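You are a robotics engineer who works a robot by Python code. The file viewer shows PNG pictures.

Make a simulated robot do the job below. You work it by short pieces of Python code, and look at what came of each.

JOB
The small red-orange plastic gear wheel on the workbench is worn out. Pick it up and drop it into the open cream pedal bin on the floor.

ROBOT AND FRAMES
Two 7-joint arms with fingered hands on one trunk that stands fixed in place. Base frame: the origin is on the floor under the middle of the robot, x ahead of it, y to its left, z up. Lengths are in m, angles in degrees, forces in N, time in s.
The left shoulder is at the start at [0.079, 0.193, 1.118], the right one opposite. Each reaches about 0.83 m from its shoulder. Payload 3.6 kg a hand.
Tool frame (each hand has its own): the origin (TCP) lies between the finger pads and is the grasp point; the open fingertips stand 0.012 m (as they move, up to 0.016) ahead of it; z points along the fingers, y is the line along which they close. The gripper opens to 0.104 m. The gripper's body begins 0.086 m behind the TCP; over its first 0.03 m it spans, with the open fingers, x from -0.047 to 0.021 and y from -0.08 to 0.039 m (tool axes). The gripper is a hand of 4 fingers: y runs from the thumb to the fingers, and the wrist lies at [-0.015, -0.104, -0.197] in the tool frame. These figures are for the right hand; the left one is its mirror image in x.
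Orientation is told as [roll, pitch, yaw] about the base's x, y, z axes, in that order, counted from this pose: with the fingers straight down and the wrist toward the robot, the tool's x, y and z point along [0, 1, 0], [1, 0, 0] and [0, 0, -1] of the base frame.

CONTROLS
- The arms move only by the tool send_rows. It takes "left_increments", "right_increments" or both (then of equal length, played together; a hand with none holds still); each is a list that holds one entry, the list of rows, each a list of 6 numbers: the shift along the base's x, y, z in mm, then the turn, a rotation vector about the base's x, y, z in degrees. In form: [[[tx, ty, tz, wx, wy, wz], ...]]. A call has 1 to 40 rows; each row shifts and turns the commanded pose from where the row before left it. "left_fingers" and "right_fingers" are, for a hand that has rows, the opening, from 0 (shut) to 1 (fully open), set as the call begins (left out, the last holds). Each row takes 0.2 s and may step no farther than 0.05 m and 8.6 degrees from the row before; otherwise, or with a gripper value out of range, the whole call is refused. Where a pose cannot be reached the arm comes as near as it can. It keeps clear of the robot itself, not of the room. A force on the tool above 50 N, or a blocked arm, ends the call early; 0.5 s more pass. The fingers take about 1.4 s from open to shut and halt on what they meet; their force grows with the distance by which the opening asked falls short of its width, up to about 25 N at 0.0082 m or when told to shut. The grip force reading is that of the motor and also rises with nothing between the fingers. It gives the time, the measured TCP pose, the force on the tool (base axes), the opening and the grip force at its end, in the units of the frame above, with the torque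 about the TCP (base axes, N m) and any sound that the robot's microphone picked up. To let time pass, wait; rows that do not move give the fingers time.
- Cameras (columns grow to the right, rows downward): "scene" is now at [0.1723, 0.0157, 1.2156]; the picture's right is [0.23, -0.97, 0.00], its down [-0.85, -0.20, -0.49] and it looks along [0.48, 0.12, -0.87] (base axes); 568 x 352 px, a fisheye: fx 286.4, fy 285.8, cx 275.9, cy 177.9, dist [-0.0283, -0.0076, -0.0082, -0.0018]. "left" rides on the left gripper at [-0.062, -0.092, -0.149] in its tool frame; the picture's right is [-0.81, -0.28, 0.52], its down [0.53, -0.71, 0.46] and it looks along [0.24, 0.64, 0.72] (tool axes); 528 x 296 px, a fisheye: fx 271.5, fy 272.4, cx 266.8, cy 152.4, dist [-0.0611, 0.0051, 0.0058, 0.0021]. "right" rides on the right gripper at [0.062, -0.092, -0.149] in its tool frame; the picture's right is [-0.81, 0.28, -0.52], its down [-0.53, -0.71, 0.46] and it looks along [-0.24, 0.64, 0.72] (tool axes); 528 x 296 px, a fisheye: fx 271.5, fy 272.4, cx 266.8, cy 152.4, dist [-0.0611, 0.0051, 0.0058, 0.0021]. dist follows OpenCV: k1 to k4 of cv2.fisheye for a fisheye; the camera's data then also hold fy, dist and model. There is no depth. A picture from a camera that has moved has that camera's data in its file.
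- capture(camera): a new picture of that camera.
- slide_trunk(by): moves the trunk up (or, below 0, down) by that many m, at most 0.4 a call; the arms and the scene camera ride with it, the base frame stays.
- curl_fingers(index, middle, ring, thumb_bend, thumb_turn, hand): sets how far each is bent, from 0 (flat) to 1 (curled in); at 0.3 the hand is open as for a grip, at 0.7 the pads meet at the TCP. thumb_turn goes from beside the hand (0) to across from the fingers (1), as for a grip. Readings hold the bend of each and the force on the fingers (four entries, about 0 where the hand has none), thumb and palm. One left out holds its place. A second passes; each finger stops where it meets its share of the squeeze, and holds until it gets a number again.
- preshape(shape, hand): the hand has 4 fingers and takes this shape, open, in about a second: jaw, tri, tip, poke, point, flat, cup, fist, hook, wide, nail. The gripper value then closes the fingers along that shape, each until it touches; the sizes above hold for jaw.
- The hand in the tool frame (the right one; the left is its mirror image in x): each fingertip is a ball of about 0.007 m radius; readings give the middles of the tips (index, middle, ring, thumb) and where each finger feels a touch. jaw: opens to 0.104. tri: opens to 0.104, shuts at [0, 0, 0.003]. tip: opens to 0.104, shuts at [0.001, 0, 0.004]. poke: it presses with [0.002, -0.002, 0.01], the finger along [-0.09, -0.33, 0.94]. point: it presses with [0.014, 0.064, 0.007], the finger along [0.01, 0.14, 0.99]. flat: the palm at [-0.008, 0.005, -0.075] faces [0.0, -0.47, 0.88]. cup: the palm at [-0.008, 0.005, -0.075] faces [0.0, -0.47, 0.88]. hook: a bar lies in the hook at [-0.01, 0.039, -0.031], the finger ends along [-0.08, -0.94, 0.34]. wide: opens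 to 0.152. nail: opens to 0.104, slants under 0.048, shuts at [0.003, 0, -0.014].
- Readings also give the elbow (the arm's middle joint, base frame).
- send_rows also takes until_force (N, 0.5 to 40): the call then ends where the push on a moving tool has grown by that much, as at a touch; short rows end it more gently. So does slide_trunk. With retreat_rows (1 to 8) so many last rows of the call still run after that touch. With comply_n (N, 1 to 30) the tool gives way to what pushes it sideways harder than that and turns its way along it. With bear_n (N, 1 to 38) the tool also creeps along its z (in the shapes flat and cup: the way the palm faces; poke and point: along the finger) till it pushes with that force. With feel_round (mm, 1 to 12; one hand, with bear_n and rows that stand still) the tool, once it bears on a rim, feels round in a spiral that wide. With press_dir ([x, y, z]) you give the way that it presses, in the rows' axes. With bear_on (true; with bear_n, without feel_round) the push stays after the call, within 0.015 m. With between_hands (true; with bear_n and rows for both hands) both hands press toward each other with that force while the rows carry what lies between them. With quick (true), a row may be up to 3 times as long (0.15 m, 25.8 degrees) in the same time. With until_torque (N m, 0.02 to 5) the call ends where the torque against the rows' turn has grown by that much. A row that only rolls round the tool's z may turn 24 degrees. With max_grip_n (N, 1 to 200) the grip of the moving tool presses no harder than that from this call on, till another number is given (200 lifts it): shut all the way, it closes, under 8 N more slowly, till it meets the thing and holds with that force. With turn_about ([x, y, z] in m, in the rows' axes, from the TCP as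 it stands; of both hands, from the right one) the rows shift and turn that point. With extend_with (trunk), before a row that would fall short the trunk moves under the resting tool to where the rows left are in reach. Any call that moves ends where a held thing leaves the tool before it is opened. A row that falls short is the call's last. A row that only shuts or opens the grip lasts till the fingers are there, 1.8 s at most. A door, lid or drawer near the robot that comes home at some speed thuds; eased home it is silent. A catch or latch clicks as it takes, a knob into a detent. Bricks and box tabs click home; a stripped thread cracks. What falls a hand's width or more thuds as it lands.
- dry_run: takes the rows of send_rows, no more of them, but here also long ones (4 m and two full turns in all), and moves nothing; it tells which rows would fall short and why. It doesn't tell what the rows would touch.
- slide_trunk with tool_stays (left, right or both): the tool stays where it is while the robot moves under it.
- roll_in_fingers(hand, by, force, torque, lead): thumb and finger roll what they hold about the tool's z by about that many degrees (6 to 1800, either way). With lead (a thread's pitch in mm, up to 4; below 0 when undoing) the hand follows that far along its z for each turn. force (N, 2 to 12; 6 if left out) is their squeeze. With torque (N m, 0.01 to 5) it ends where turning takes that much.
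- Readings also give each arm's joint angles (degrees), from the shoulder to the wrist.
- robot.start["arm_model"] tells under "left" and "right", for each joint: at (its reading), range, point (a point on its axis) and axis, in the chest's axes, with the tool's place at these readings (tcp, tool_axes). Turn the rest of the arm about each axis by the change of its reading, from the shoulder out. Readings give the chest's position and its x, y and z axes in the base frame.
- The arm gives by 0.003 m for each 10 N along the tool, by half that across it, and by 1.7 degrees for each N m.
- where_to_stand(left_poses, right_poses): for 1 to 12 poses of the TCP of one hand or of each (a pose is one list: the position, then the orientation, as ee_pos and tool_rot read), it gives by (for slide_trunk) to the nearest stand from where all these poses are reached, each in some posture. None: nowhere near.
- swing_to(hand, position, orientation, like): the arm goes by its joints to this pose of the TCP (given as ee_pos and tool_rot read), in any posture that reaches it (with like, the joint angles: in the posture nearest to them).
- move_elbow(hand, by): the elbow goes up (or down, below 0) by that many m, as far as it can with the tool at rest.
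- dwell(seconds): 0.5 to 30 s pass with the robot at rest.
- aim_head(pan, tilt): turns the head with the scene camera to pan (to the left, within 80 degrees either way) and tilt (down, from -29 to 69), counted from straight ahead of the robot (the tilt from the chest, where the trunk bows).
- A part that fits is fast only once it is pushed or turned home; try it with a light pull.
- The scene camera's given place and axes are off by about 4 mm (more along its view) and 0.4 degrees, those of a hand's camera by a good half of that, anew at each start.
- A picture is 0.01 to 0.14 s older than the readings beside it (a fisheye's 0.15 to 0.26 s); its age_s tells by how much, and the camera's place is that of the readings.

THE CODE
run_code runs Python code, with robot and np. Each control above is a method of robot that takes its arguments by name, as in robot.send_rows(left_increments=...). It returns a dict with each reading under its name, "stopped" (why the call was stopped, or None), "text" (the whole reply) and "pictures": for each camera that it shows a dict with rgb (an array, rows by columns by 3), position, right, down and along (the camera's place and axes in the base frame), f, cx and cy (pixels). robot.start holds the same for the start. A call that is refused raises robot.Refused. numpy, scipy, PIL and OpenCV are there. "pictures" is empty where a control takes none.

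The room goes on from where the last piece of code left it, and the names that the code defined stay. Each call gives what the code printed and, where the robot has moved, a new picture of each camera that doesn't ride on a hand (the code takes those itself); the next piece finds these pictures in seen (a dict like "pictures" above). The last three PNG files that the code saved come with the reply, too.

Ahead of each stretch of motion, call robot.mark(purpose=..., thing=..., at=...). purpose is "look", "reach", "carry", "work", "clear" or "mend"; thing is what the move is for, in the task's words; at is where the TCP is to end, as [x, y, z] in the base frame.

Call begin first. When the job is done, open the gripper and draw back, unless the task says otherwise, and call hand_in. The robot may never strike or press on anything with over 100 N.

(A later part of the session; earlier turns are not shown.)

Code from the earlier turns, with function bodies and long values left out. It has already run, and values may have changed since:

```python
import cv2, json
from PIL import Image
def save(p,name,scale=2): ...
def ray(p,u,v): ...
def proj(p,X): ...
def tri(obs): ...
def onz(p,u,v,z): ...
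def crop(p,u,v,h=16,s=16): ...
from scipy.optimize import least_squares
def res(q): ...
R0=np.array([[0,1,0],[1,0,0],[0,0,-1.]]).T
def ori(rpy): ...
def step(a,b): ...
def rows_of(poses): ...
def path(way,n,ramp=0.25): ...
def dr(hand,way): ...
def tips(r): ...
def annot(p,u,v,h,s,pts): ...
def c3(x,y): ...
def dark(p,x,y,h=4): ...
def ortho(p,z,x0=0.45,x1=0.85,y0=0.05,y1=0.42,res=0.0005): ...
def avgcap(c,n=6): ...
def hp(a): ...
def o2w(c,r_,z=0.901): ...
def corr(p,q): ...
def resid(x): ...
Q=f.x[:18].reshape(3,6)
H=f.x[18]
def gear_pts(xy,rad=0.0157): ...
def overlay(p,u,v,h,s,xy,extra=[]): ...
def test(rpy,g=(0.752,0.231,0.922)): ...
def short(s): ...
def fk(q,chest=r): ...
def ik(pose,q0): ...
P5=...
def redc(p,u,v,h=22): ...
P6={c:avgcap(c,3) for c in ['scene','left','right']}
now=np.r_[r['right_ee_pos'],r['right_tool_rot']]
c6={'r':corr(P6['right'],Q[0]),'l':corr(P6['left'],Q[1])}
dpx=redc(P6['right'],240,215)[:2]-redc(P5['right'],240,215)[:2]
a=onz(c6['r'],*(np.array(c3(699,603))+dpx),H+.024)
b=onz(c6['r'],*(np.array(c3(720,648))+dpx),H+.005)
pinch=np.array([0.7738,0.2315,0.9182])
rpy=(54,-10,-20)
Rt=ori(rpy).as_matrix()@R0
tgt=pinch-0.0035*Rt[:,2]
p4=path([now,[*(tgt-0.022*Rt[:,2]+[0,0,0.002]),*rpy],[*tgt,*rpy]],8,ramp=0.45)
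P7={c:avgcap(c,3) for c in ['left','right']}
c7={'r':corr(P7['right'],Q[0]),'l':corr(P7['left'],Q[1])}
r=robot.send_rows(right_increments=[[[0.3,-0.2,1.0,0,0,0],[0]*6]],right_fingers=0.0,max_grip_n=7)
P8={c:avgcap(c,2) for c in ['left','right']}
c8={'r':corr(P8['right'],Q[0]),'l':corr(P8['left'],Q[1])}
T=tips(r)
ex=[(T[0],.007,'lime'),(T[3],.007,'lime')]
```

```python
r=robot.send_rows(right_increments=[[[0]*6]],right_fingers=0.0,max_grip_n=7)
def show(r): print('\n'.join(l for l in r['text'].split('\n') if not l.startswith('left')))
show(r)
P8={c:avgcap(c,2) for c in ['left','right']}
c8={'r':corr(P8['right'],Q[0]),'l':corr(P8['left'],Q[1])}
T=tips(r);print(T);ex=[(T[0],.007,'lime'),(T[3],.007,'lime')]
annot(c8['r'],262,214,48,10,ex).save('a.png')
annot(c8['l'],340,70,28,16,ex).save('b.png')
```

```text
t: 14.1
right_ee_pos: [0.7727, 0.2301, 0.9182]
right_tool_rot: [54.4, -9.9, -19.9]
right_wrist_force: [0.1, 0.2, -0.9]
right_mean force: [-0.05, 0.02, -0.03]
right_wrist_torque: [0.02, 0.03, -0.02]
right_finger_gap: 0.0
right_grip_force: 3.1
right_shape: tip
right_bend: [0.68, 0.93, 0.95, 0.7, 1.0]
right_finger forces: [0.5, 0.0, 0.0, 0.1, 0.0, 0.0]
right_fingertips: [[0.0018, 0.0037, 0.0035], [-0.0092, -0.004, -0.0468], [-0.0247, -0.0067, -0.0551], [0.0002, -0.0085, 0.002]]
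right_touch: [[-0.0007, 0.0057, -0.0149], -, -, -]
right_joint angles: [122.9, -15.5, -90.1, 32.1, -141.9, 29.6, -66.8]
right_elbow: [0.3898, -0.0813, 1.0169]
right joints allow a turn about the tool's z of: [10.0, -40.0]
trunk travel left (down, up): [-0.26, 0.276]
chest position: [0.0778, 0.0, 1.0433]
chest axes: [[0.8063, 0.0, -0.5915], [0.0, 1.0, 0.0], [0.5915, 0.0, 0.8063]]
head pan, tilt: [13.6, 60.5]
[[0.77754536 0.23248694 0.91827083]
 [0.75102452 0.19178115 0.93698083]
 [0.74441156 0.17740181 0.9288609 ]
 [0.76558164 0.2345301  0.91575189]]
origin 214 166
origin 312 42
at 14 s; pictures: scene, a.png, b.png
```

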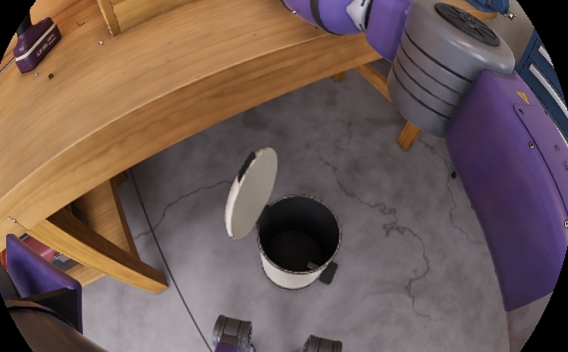

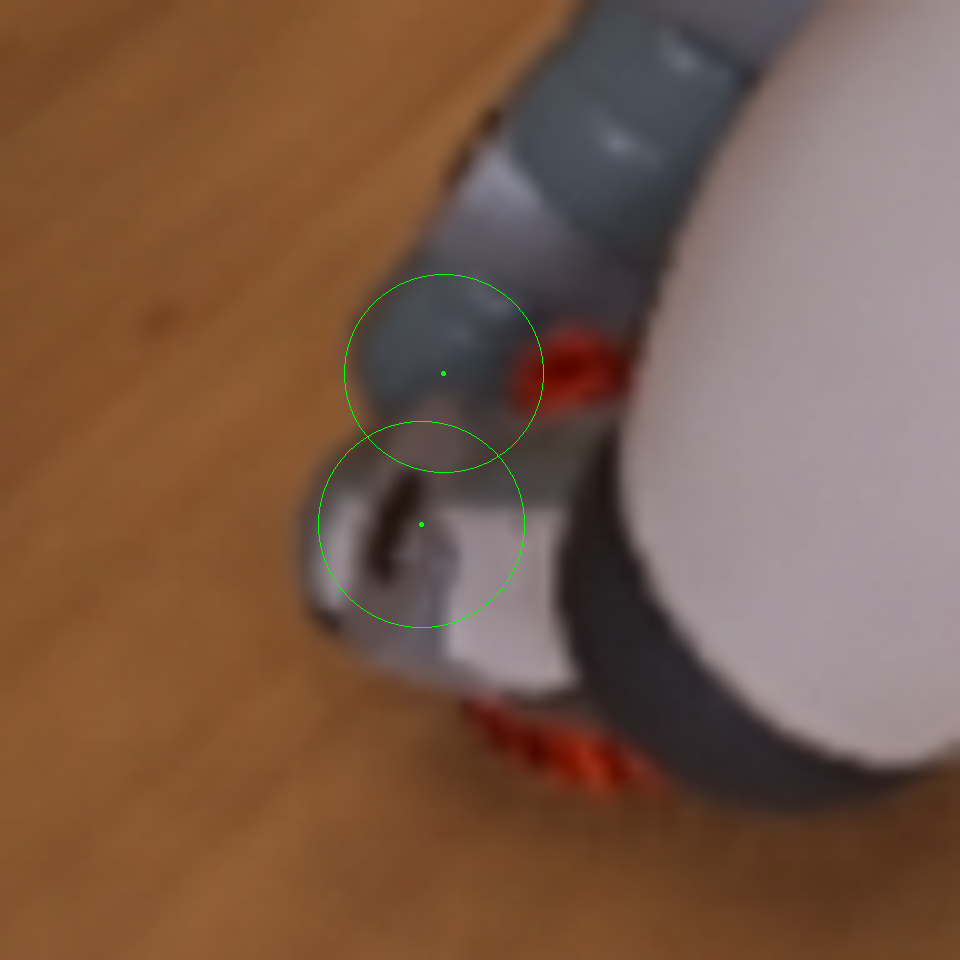

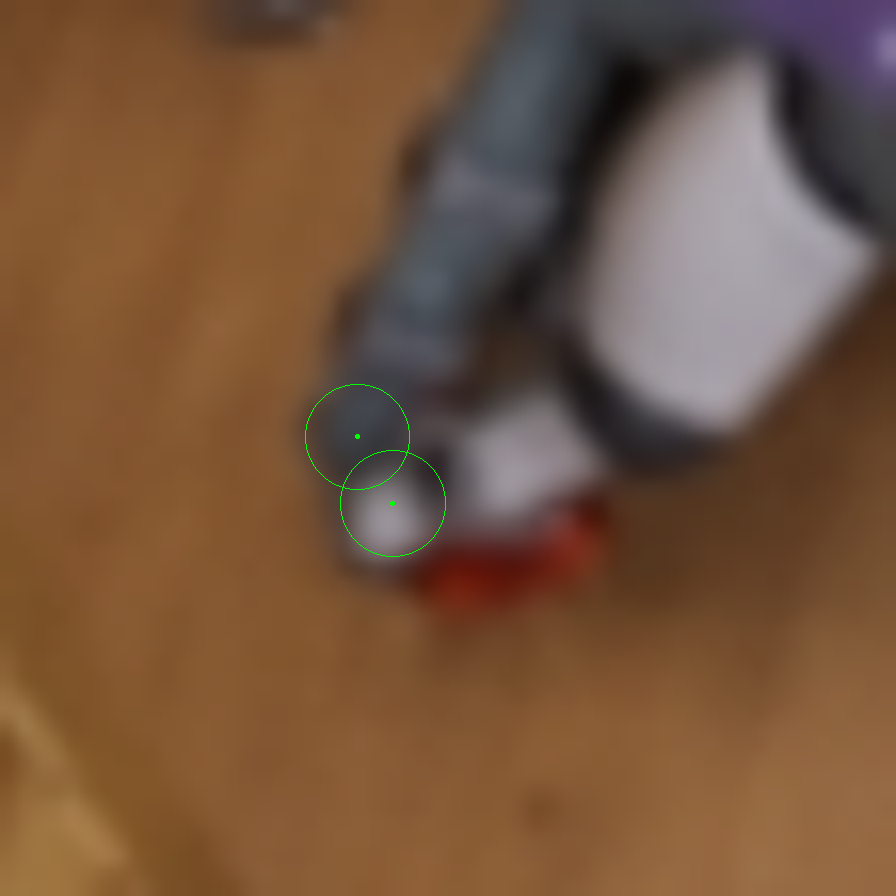

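```python
P9={c:avgcap(c,8) for c in ['left','right']}
c9={'r':corr(P9['right'],Q[0]),'l':corr(P9['left'],Q[1])}
def bright(p,g=0.6):
    p=dict(p);p['rgb']=(255*(p['rgb']/255.)**g).astype('uint8');return p
crop(bright(c9['r']),270,220,36,14).save('a.png');crop(bright(c9['l']),340,72,16,30).save('b.png')
now=np.r_[r['right_ee_pos'],r['right_tool_rot']];Rn=ori(now[3:]).as_matrix()@R0
X,e=tri([(c9['r'],270.5,202.7),(c9['l'],339,66.2)]);print(X,e,Rn.T@(X-now[:3]))
for z in [0.92,0.925,0.93]: print(onz(c9['r'],270.5,202.7,z))
print('touch',now[:3]+Rn@[-0.0007,0.0057,-0.0149])
for uv in [(261,237),(271,244),(280,245)]: print([onz(c9['r'],*uv,z).round(4) for z in (0.901,0.906,0.911)])
for uv in [(338,79),(344,79),(349.5,75)]: print([onz(c9['l'],*uv,z).round(4) for z in (0.901,0.906,0.911)])
```

```text
origin 234 184
origin 324 56
[0.76810934 0.22138982 0.9245349 ] [array([-0.1 , -0.48]), array([0.1 , 0.11])] [-0.00041406 -0.0002425  -0.01169795]
[0.77276058 0.22270055 0.92      ]
[0.76708872 0.22117862 0.925     ]
[0.76141686 0.2196567  0.93      ]
touch [0.77240718 0.21688808 0.92716378]
[array([0.7606, 0.2355, 0.901 ]), array([0.7562, 0.2338, 0.906 ]), array([0.7517, 0.232 , 0.911 ])]
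[array([0.7525, 0.2283, 0.901 ]), array([0.7483, 0.2268, 0.906 ]), array([0.7442, 0.2252, 0.911 ])]
[array([0.7501, 0.222 , 0.901 ]), array([0.746 , 0.2207, 0.906 ]), array([0.7419, 0.2195, 0.911 ])]
[array([0.7626, 0.2373, 0.901 ]), array([0.7574, 0.2382, 0.906 ]), array([0.7521, 0.2391, 0.911 ])]
[array([0.7527, 0.2273, 0.901 ]), array([0.7476, 0.2283, 0.906 ]), array([0.7425, 0.2293, 0.911 ])]
[array([0.7538, 0.2121, 0.901 ]), array([0.7487, 0.2133, 0.906 ]), array([0.7436, 0.2145, 0.911 ])]
at 14 s; pictures: a.png, b.png
```

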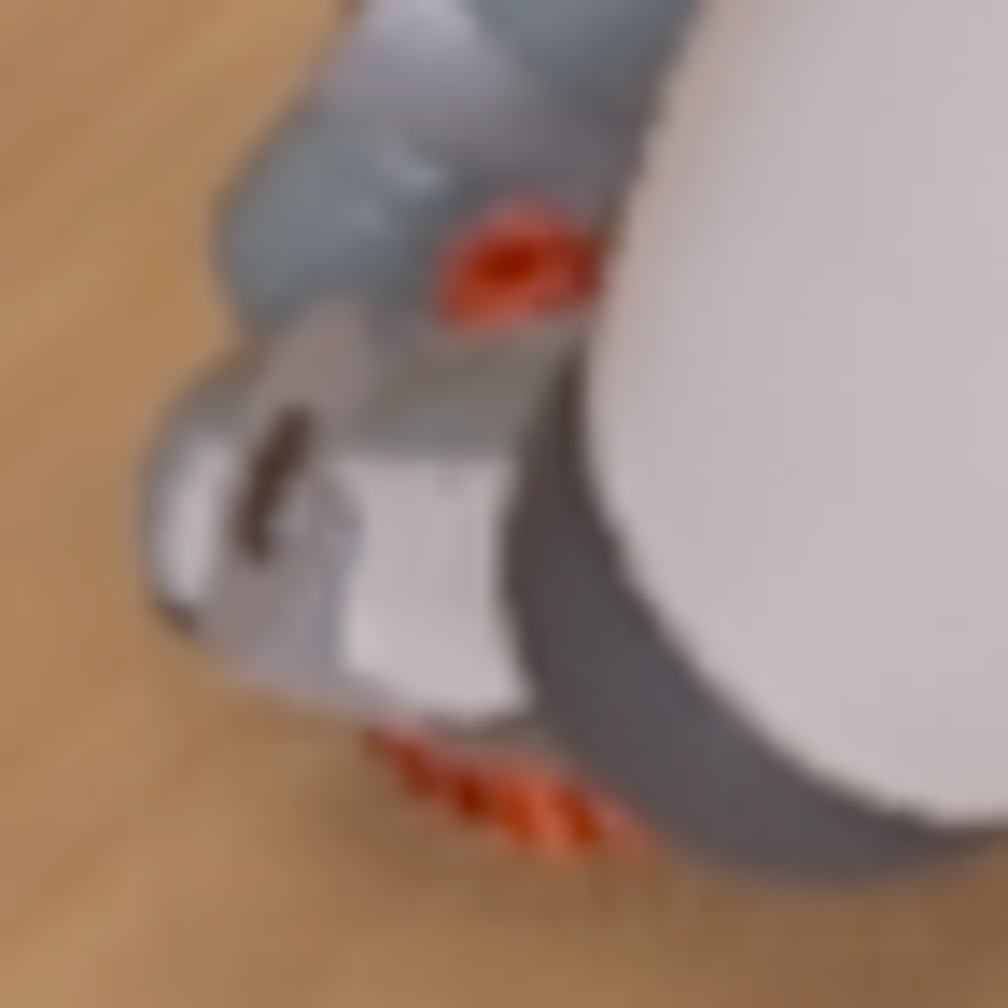

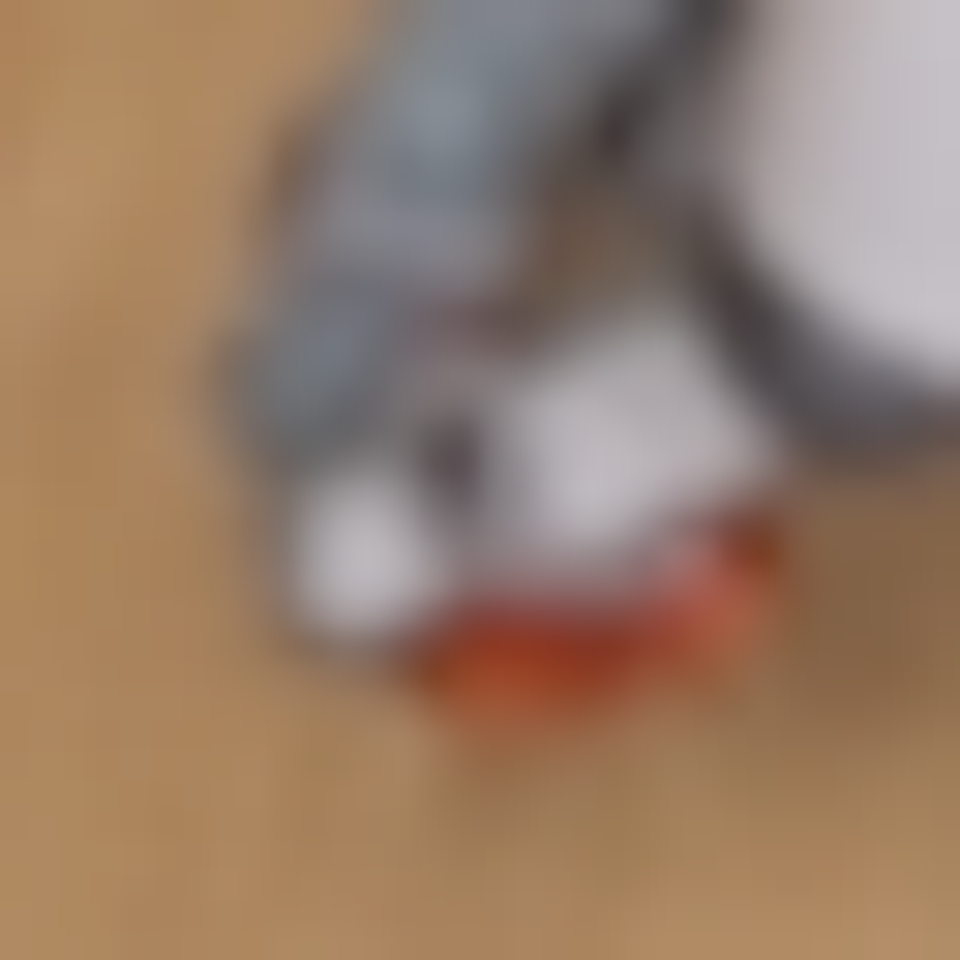

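```python
r=robot.dwell(seconds=0.5);show(r)
P9={c:avgcap(c,4) for c in ['left','right']}
c9={'r':corr(P9['right'],Q[0]),'l':corr(P9['left'],Q[1])}
crop(bright(c9['r']),270,220,36,14).save('a.png');crop(bright(c9['l']),340,72,24,20).save('b.png')
```

```text
t: 14.6
right_ee_pos: [0.7726, 0.2301, 0.9183]
right_tool_rot: [54.4, -9.9, -19.9]
right_wrist_force: [-0.1, 0.6, 1.0]
right_mean force: [-0.25, -0.4, 0.17]
right_wrist_torque: [0.01, -0.01, -0.01]
right_finger_gap: 0.0
right_grip_force: 2.5
right_shape: tip
right_bend: [0.7, 0.95, 0.97, 0.7, 1.0]
right_finger forces: [0.7, 0.0, 0.0, 0.0, 0.1, 0.1]
right_fingertips: [[0.0018, 0.0015, 0.0035], [-0.0084, -0.0035, -0.0503], [-0.0247, -0.0077, -0.0588], [0.0002, -0.0085, 0.002]]
right_touch: [[-0.0008, 0.0034, -0.0136], -, -, -]
right_joint angles: [122.9, -15.5, -90.1, 32.1, -141.9, 29.6, -66.7]
right_elbow: [0.3898, -0.0813, 1.0169]
trunk travel left (down, up): [-0.26, 0.276]
chest position: [0.0778, 0.0, 1.0433]
chest axes: [[0.8063, 0.0, -0.5915], [0.0, 1.0, 0.0], [0.5915, 0.0, 0.8063]]
head pan, tilt: [13.6, 60.5]
origin 234 184
origin 316 48
at 15 s; pictures: scene, a.png, b.png
```

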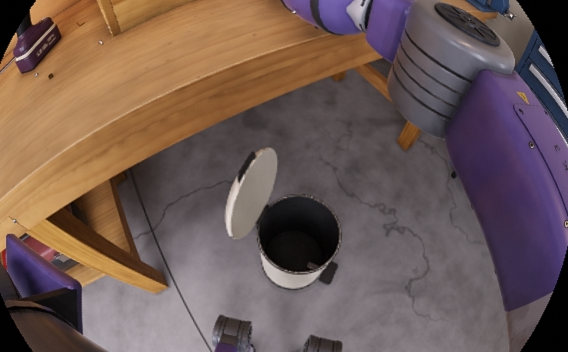

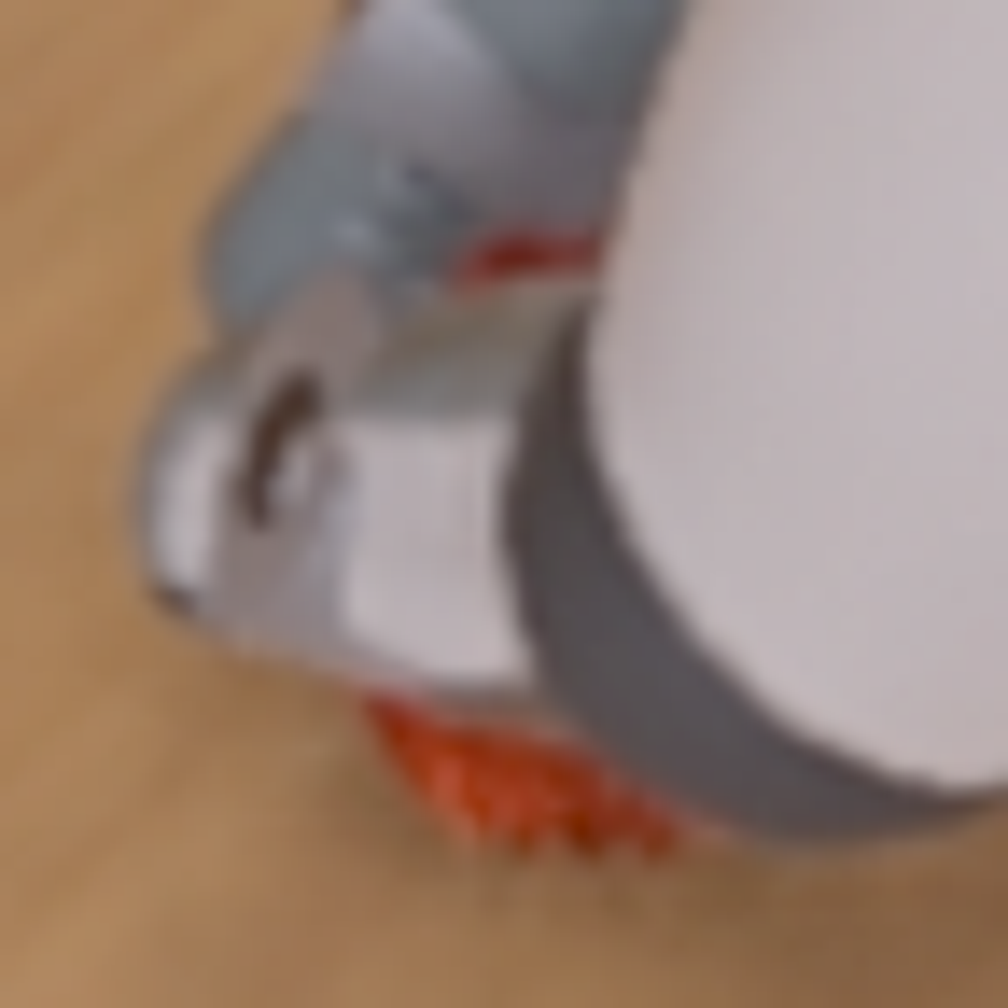

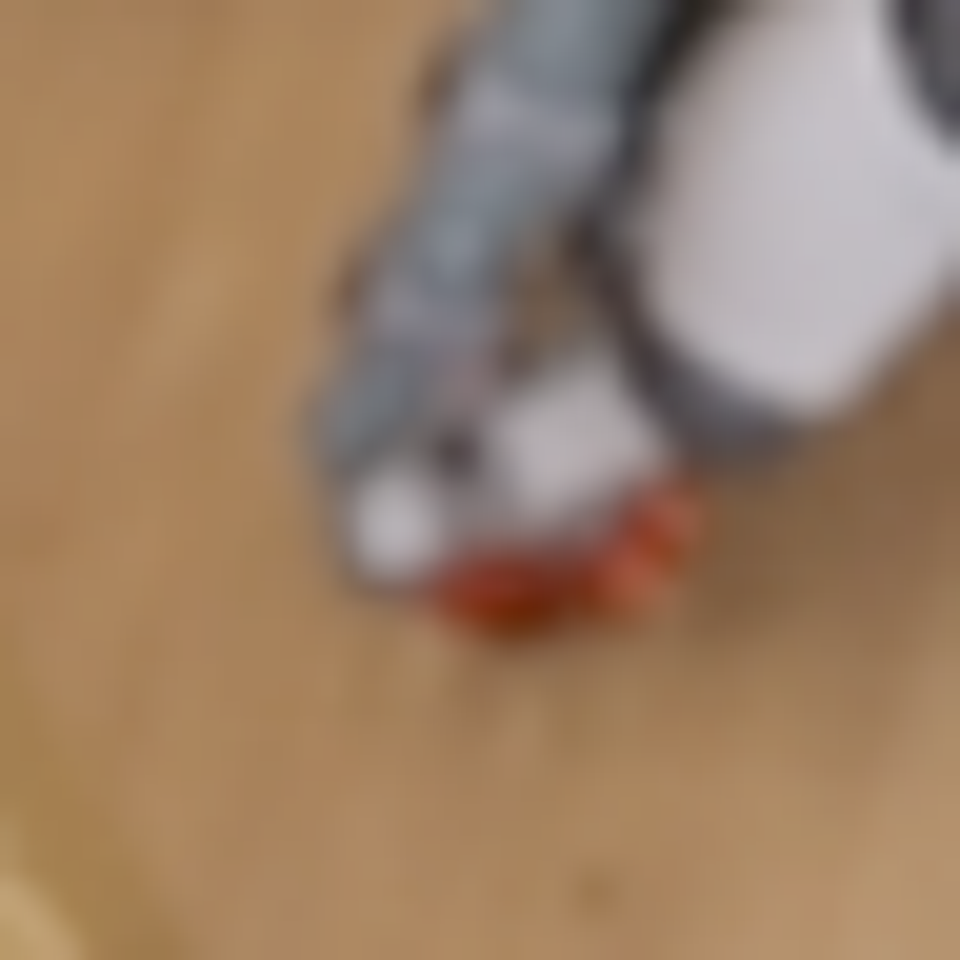

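```python
now=np.r_[r['right_ee_pos'],r['right_tool_rot']]
for xy in [(0.70,0.16),(0.68,0.16),(0.67,0.14),(0.65,0.14)]:
    e=[xy[0]+0.004,xy[1]+0.009,0.918,48,-8,-12]
    print(xy,'drag',short(dr('right',list(path([now,e],8)))))
    for rp in [(0,0,0),(0,0,15),(0,0,30)]:
        print('   ',rp,short(dr('right',[now,e,[e[0]-0.005,e[1]-0.015,0.95,30,-5,-5],[xy[0],xy[1],0.96,*rp],[xy[0],xy[1],0.905,*rp]])))
```

```text
(0.7, 0.16) drag every row is in reach
    (0, 0, 0)  row 3, 4 (row 3: the arm is stretched; short by 0.003 m and 7.0 degrees; no clear posture reaches the last pose from here
    (0, 0, 15)  row 3, 4 (row 3: the arm would meet the robot's body; short by 0.002 m and 4.0 degrees; the last pose is in reach with th
    (0, 0, 30)  row 3, 4 (row 3: the arm would meet the robot's body; short by 0.001 m and 4.0 degrees; another posture of the arm reache
(0.68, 0.16) drag every row is in reach
    (0, 0, 0) every row is in reach
    (0, 0, 15) every row is in reach
    (0, 0, 30) every row is in reach
(0.67, 0.14) drag every row is in reach
    (0, 0, 0) every row is in reach
    (0, 0, 15) every row is in reach
    (0, 0, 30) every row is in reach
(0.65, 0.14) drag every row is in reach
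    (0, 0, 0) every row is in reach
    (0, 0, 15) every row is in reach
    (0, 0, 30) every row is in reach
at 15 s; pictures: scene
```

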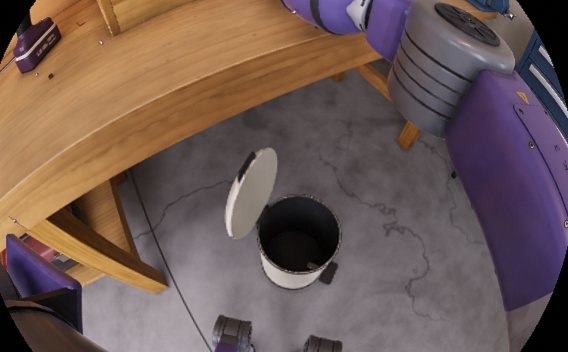

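```python
e=[0.669,0.149,0.9188,51,-9,-16]
p5=path([now,e],10,ramp=0.35)
print(dr('right',list(p5)))
robot.mark(purpose="mend",thing="small red-orange plastic gear wheel",at=e[:3])
r=robot.send_rows(right_increments=[rows_of(p5)+[[0]*6]]);show(r)
P10={c:avgcap(c,4) for c in ['left','right','scene']}
c10={'r':corr(P10['right'],Q[0]),'l':corr(P10['left'],Q[1]),'s':corr(P10['scene'],Q[2])}
crop(bright(c10['r']),270,220,36,14).save('a.png')
u,v=proj(c10['l'],r['right_ee_pos']);a=crop(bright(c10['l']),u,v,24,16)
u,v=proj(c10['s'],r['right_ee_pos']);b=crop(bright(c10['s']),u,v,24,16)
W=Image.new('RGB',(768*2,768));W.paste(a,(0,0));W.paste(b,(768,0));W.save('b.png')
save(P10['left'],'c.png',2)
```

```text
every row is in reach
t: 17.3
right_ee_pos: [0.6709, 0.1468, 0.9188]
right_tool_rot: [51.0, -9.1, -16.3]
right_wrist_force: [0.6, -0.1, -0.2]
right_wrist_torque: [0.01, 0.01, 0.0]
right_finger_gap: 0.0
right_grip_force: 6.8
right_shape: tip
right_bend: [0.7, 1.0, 1.0, 0.7, 1.0]
right_finger forces: [0.0, 0.0, 0.0, 0.1, 0.1, 0.1]
right_fingertips: [[0.0018, 0.0023, 0.0039], [-0.0089, -0.0023, -0.0579], [-0.0246, -0.0035, -0.0652], [-0.0008, -0.0053, 0.0031]]
right_joint angles: [123.9, 14.8, -90.2, 89.1, -152.3, 51.8, -52.1]
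right_elbow: [0.4041, -0.2449, 1.02]
right joints allow a turn about the tool's z of: [100.0, -20.0]
trunk travel left (down, up): [-0.26, 0.276]
chest position: [0.0778, 0.0, 1.0433]
chest axes: [[0.8063, 0.0, -0.5916], [0.0, 1.0, 0.0], [0.5916, 0.0, 0.8063]]
head pan, tilt: [13.6, 60.5]
origin 234 184
origin 370 51
origin 244 -30
at 17 s; pictures: scene, a.png, b.png, c.png
```

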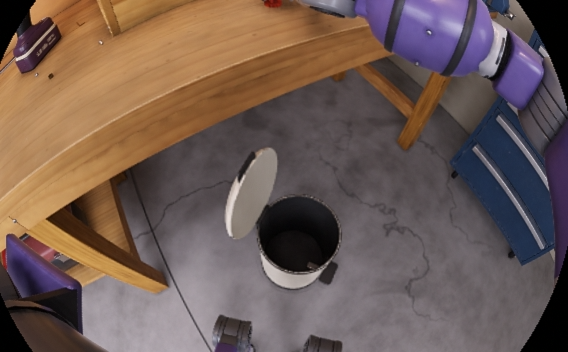

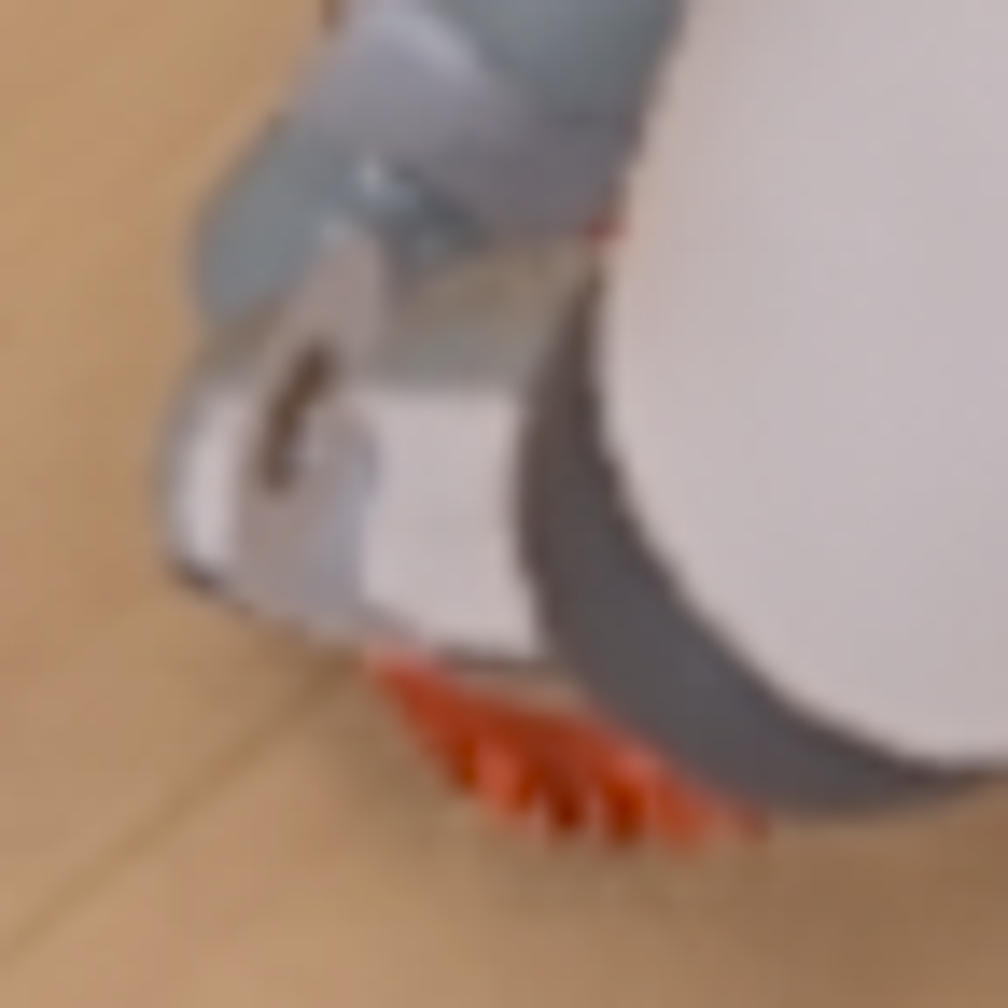

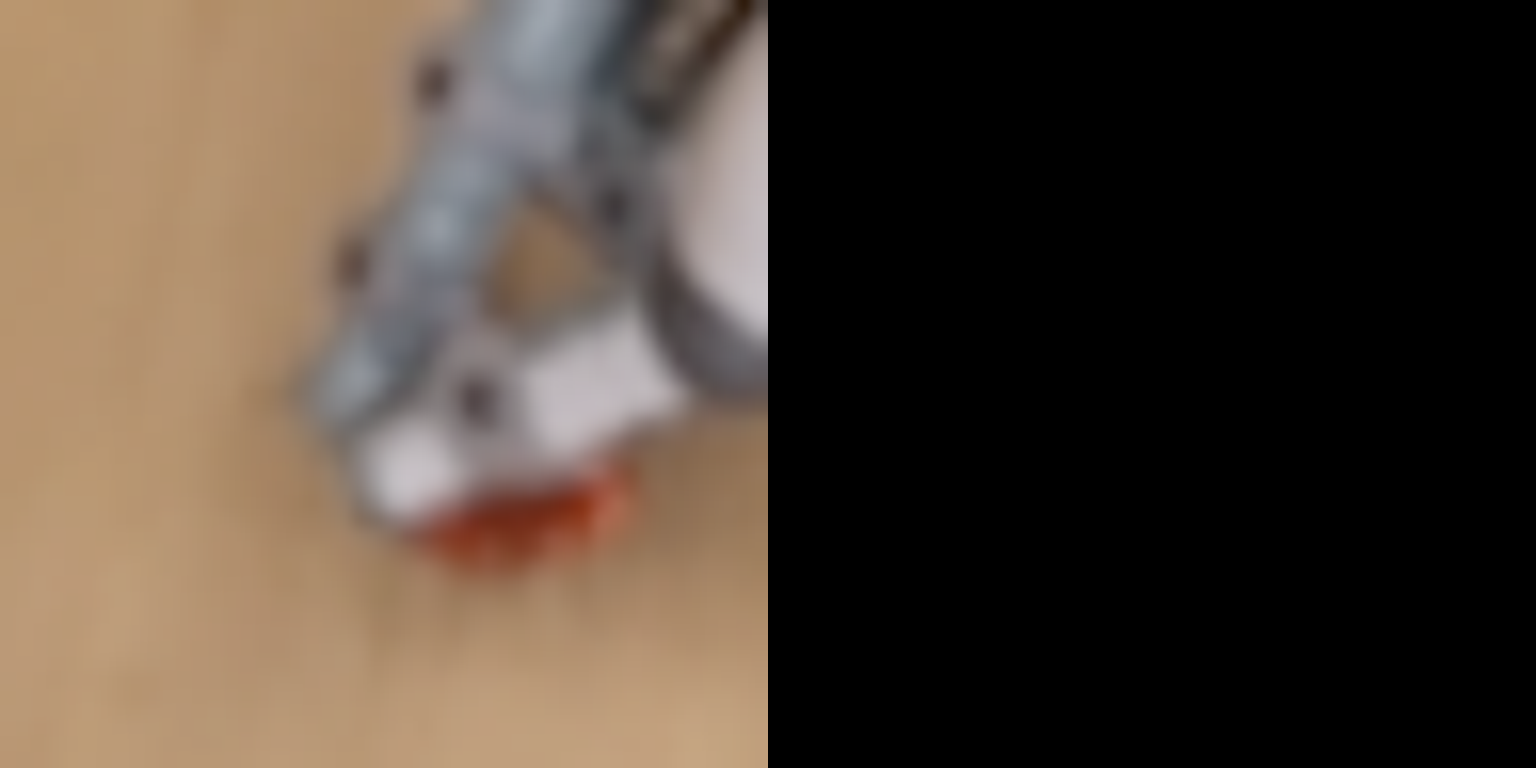

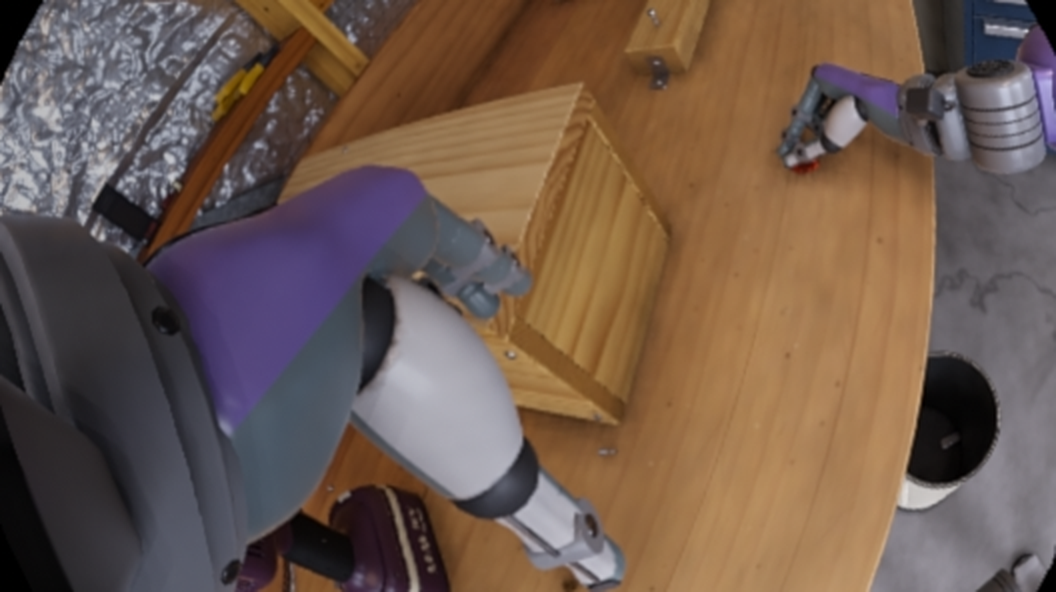

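```python
now=np.r_[r['right_ee_pos'],r['right_tool_rot']]
e=[0.665,0.136,0.962,0,0,10]
n=12;t=np.arange(n+1)/n
sm=lambda t:np.clip(t,0,1)**2*(3-2*np.clip(t,0,1))
p6=np.zeros((n+1,6))
p6[:,:2]=now[:2]+np.outer(sm((t-.2)/.8),np.array(e[:2])-now[:2])
p6[:,2]=now[2]+sm((t-.05)/.7)*(e[2]-now[2])
p6[:,3:]=now[3:]+np.outer(sm((t-.08)/.92),np.array(e[3:])-now[3:])
print(np.linalg.norm(np.array(rows_of(p6))[:,3:],axis=1).max())
d=dr('right',list(p6)+[[0.665,0.136,0.90,0,0,10]]);print(d)
assert d.startswith('every')
robot.mark(purpose="mend",thing="small red-orange plastic gear wheel",at=e[:3])
r=robot.send_rows(right_increments=[rows_of(p6)],right_fingers=0.35)
print(r['stopped'])
r=robot.preshape(shape="nail",hand="right");show(r)
P11={c:avgcap(c,4) for c in ['left','right','scene']}
c11={'r':corr(P11['right'],Q[0]),'l':corr(P11['left'],Q[1]),'s':corr(P11['scene'],Q[2])}
save(P11['right'],'a.png',3);save(P11['left'],'c.png',3)
```

```text
7.620226821129746
every row is in reach
None
t: 21.9
right_ee_pos: [0.6641, 0.1367, 0.9623]
right_tool_rot: [-0.1, 0.3, 9.9]
right_wrist_force: [1.0, -0.4, 0.3]
right_wrist_torque: [-0.03, 0.0, 0.01]
right_finger_gap: 0.0962
right_grip_force: 0.0
right_shape: nail
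right_bend: [0.32, 0.93, 0.95, 0.3, 0.97]
right_finger forces: [0.1, 0.0, 0.0, 0.0, 0.0, 0.0]
right_fingertips: [[0.0005, 0.0571, 0.0015], [-0.0094, -0.0039, -0.0468], [-0.0245, -0.0072, -0.0545], [0.0001, -0.059, 0.0023]]
right_joint angles: [143.8, -8.1, -94.8, 48.6, -99.8, 71.4, -129.8]
right_elbow: [0.3851, -0.1201, 1.1206]
trunk travel left (down, up): [-0.26, 0.276]
chest position: [0.0778, 0.0, 1.0434]
chest axes: [[0.8063, 0.0, -0.5915], [0.0, 1.0, 0.0], [0.5915, 0.0, 0.8063]]
head pan, tilt: [13.6, 60.5]
at 23 s; pictures: scene, a.png, c.png
```

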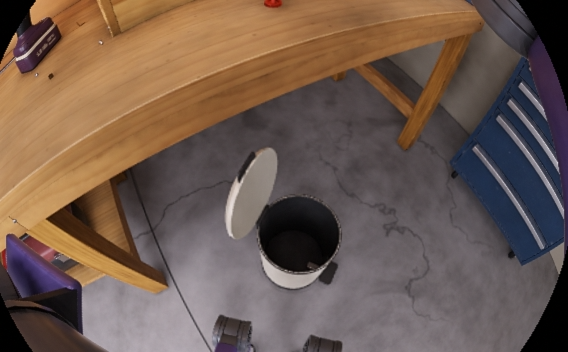

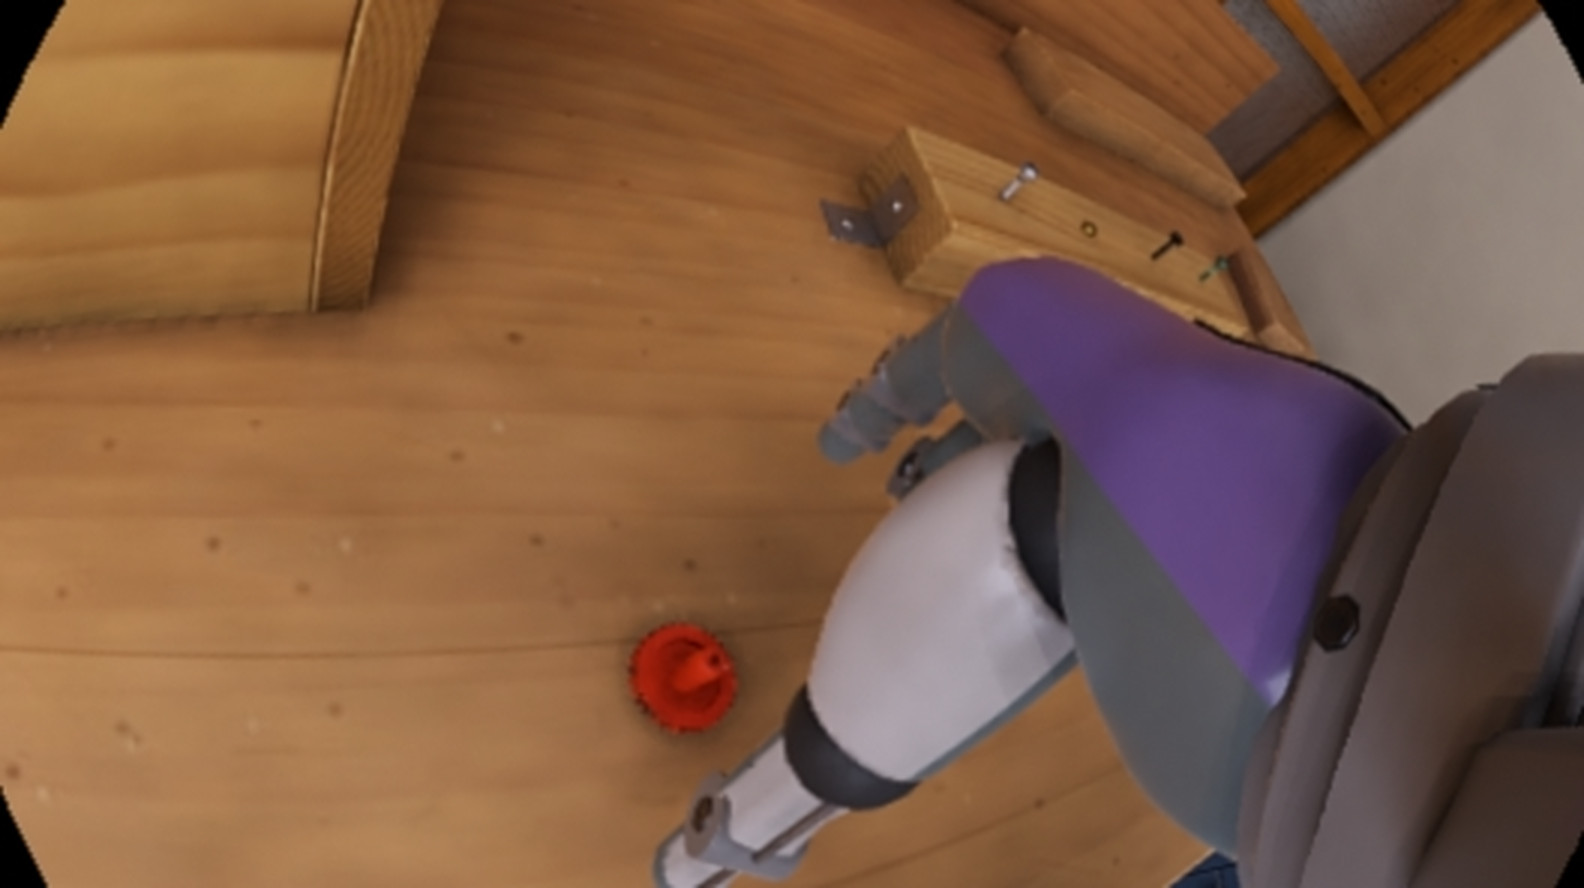

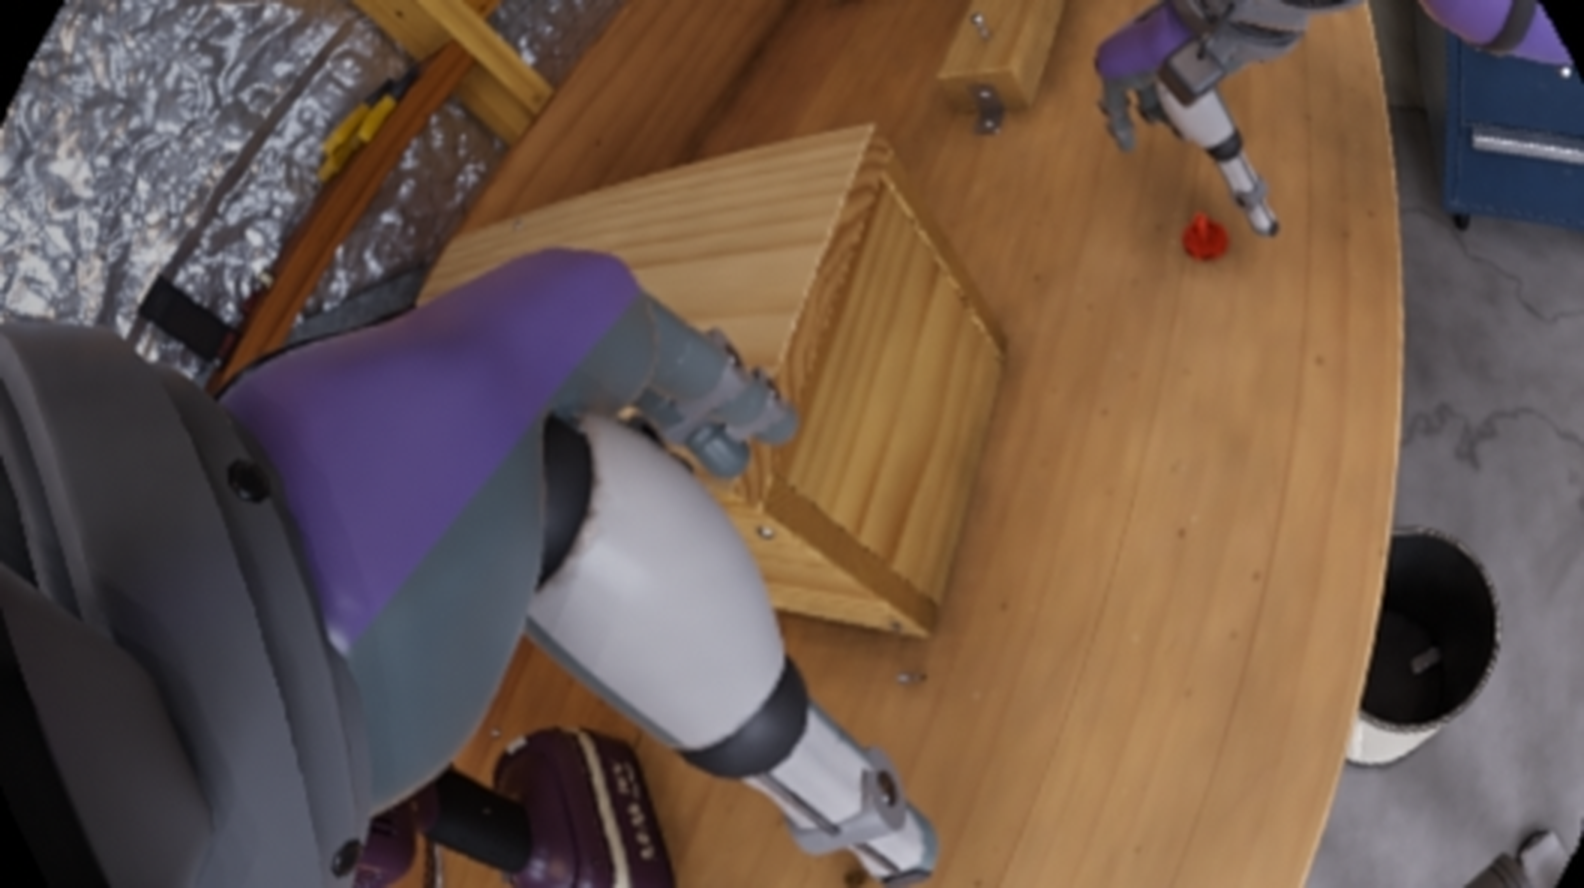

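```python
def fit_disc(p,u,v,h=26):
    a=p['rgb'].astype(float);s=a[v-h:v+h,u-h:u+h]
    m=(s[...,1]/(s[...,0]+1)<0.42).astype('uint8')
    m=cv2.resize(m.astype('f'),None,fx=4,fy=4,interpolation=cv2.INTER_LINEAR)>0.5
    cs,_=cv2.findContours(m.astype('uint8'),cv2.RETR_EXTERNAL,cv2.CHAIN_APPROX_NONE)
    c=max(cs,key=len)[:,0,:]/4-0.375+[u-h,v-h]
    W=np.array([onz(p,x,y,H+.003)[:2] for x,y in c[::3]])
    f=least_squares(lambda q:np.linalg.norm(W-q[:2]-0,axis=1)-q[2],[*W.mean(0),.016],loss='soft_l1',f_scale=.0005)
    return f.x
gr=fit_disc(c11['r'],228,226);gl=fit_disc(c11['l'],401,79,14);print(gr,gl)
print(onz(c11['r'],*c3(714,661),H+.024))
gxy=0.7*gr[:2]+0.3*gl[:2]
overlay(c11['r'],228,226,30,14,gxy).save('a.png')
now=np.r_[r['right_ee_pos'],r['right_tool_rot']]
rpy=(0,0,10);Rt=ori(rpy).as_matrix()@R0
e=np.r_[gxy-(Rt@[0.002,0,0])[:2],0.925,rpy];print(e)
p7=path([now,e],6,ramp=0.45)
robot.mark(purpose="reach",thing="small red-orange plastic gear wheel",at=[float(e[0]),float(e[1]),0.903])
r=robot.send_rows(right_increments=[rows_of(p7)+[[0]*6]],right_fingers=0.41,max_grip_n=200);show(r)
P12={c:avgcap(c,3) for c in ['left','right']}
c12={'r':corr(P12['right'],Q[0]),'l':corr(P12['left'],Q[1])}
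T=tips(r);print(T);ex=[(T[0],.007,'lime'),(T[3],.007,'lime')]
overlay(c12['r'],256,214,56,9,gxy,ex).save('b.png')
overlay(c12['l'],400,72,28,16,gxy,ex).save('c.png')
```

```text
[0.66522826 0.1357259  0.01655842] [0.66556989 0.13675755 0.01672012]
[0.66445883 0.13587132 0.92446701]
origin 198 196
[ 0.66567804  0.13406578  0.925       0.          0.         10.        ]
t: 24.8
right_ee_pos: [0.6657, 0.1362, 0.9245]
right_tool_rot: [0.0, -0.2, 10.3]
right_wrist_force: [0.1, 0.5, -0.3]
right_wrist_torque: [0.02, 0.0, 0.0]
right_finger_gap: 0.0421
right_grip_force: 0.0
right_shape: nail
right_bend: [0.63, 0.93, 0.95, 0.41, 1.0]
right_finger forces: [0.0, 0.0, 0.0, 0.0, 0.0, 0.0]
right_fingertips: [[0.0009, 0.0275, -0.0134], [-0.0094, -0.0039, -0.0468], [-0.0245, -0.0072, -0.0545], [0.0016, -0.0298, -0.0145]]
right_joint angles: [139.3, -6.1, -94.3, 53.2, -105.4, 69.4, -126.6]
right_elbow: [0.3956, -0.1266, 1.1005]
right joints allow a turn about the tool's z of: [30.0, -30.0]
trunk travel left (down, up): [-0.26, 0.276]
chest position: [0.0777, -0.0001, 1.0429]
chest axes: [[0.8062, 0.0, -0.5917], [0.0, 1.0, 0.0], [0.5917, 0.0, 0.8062]]
head pan, tilt: [13.6, 60.5]
[[0.69254973 0.14199416 0.93799591]
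 [0.66338288 0.12622495 0.9712861 ]
 [0.66280955 0.11077343 0.97897454]
 [0.63604452 0.13243689 0.93889589]]
origin 200 158
origin 372 44
at 25 s; pictures: scene, a.png, b.png, c.png
```

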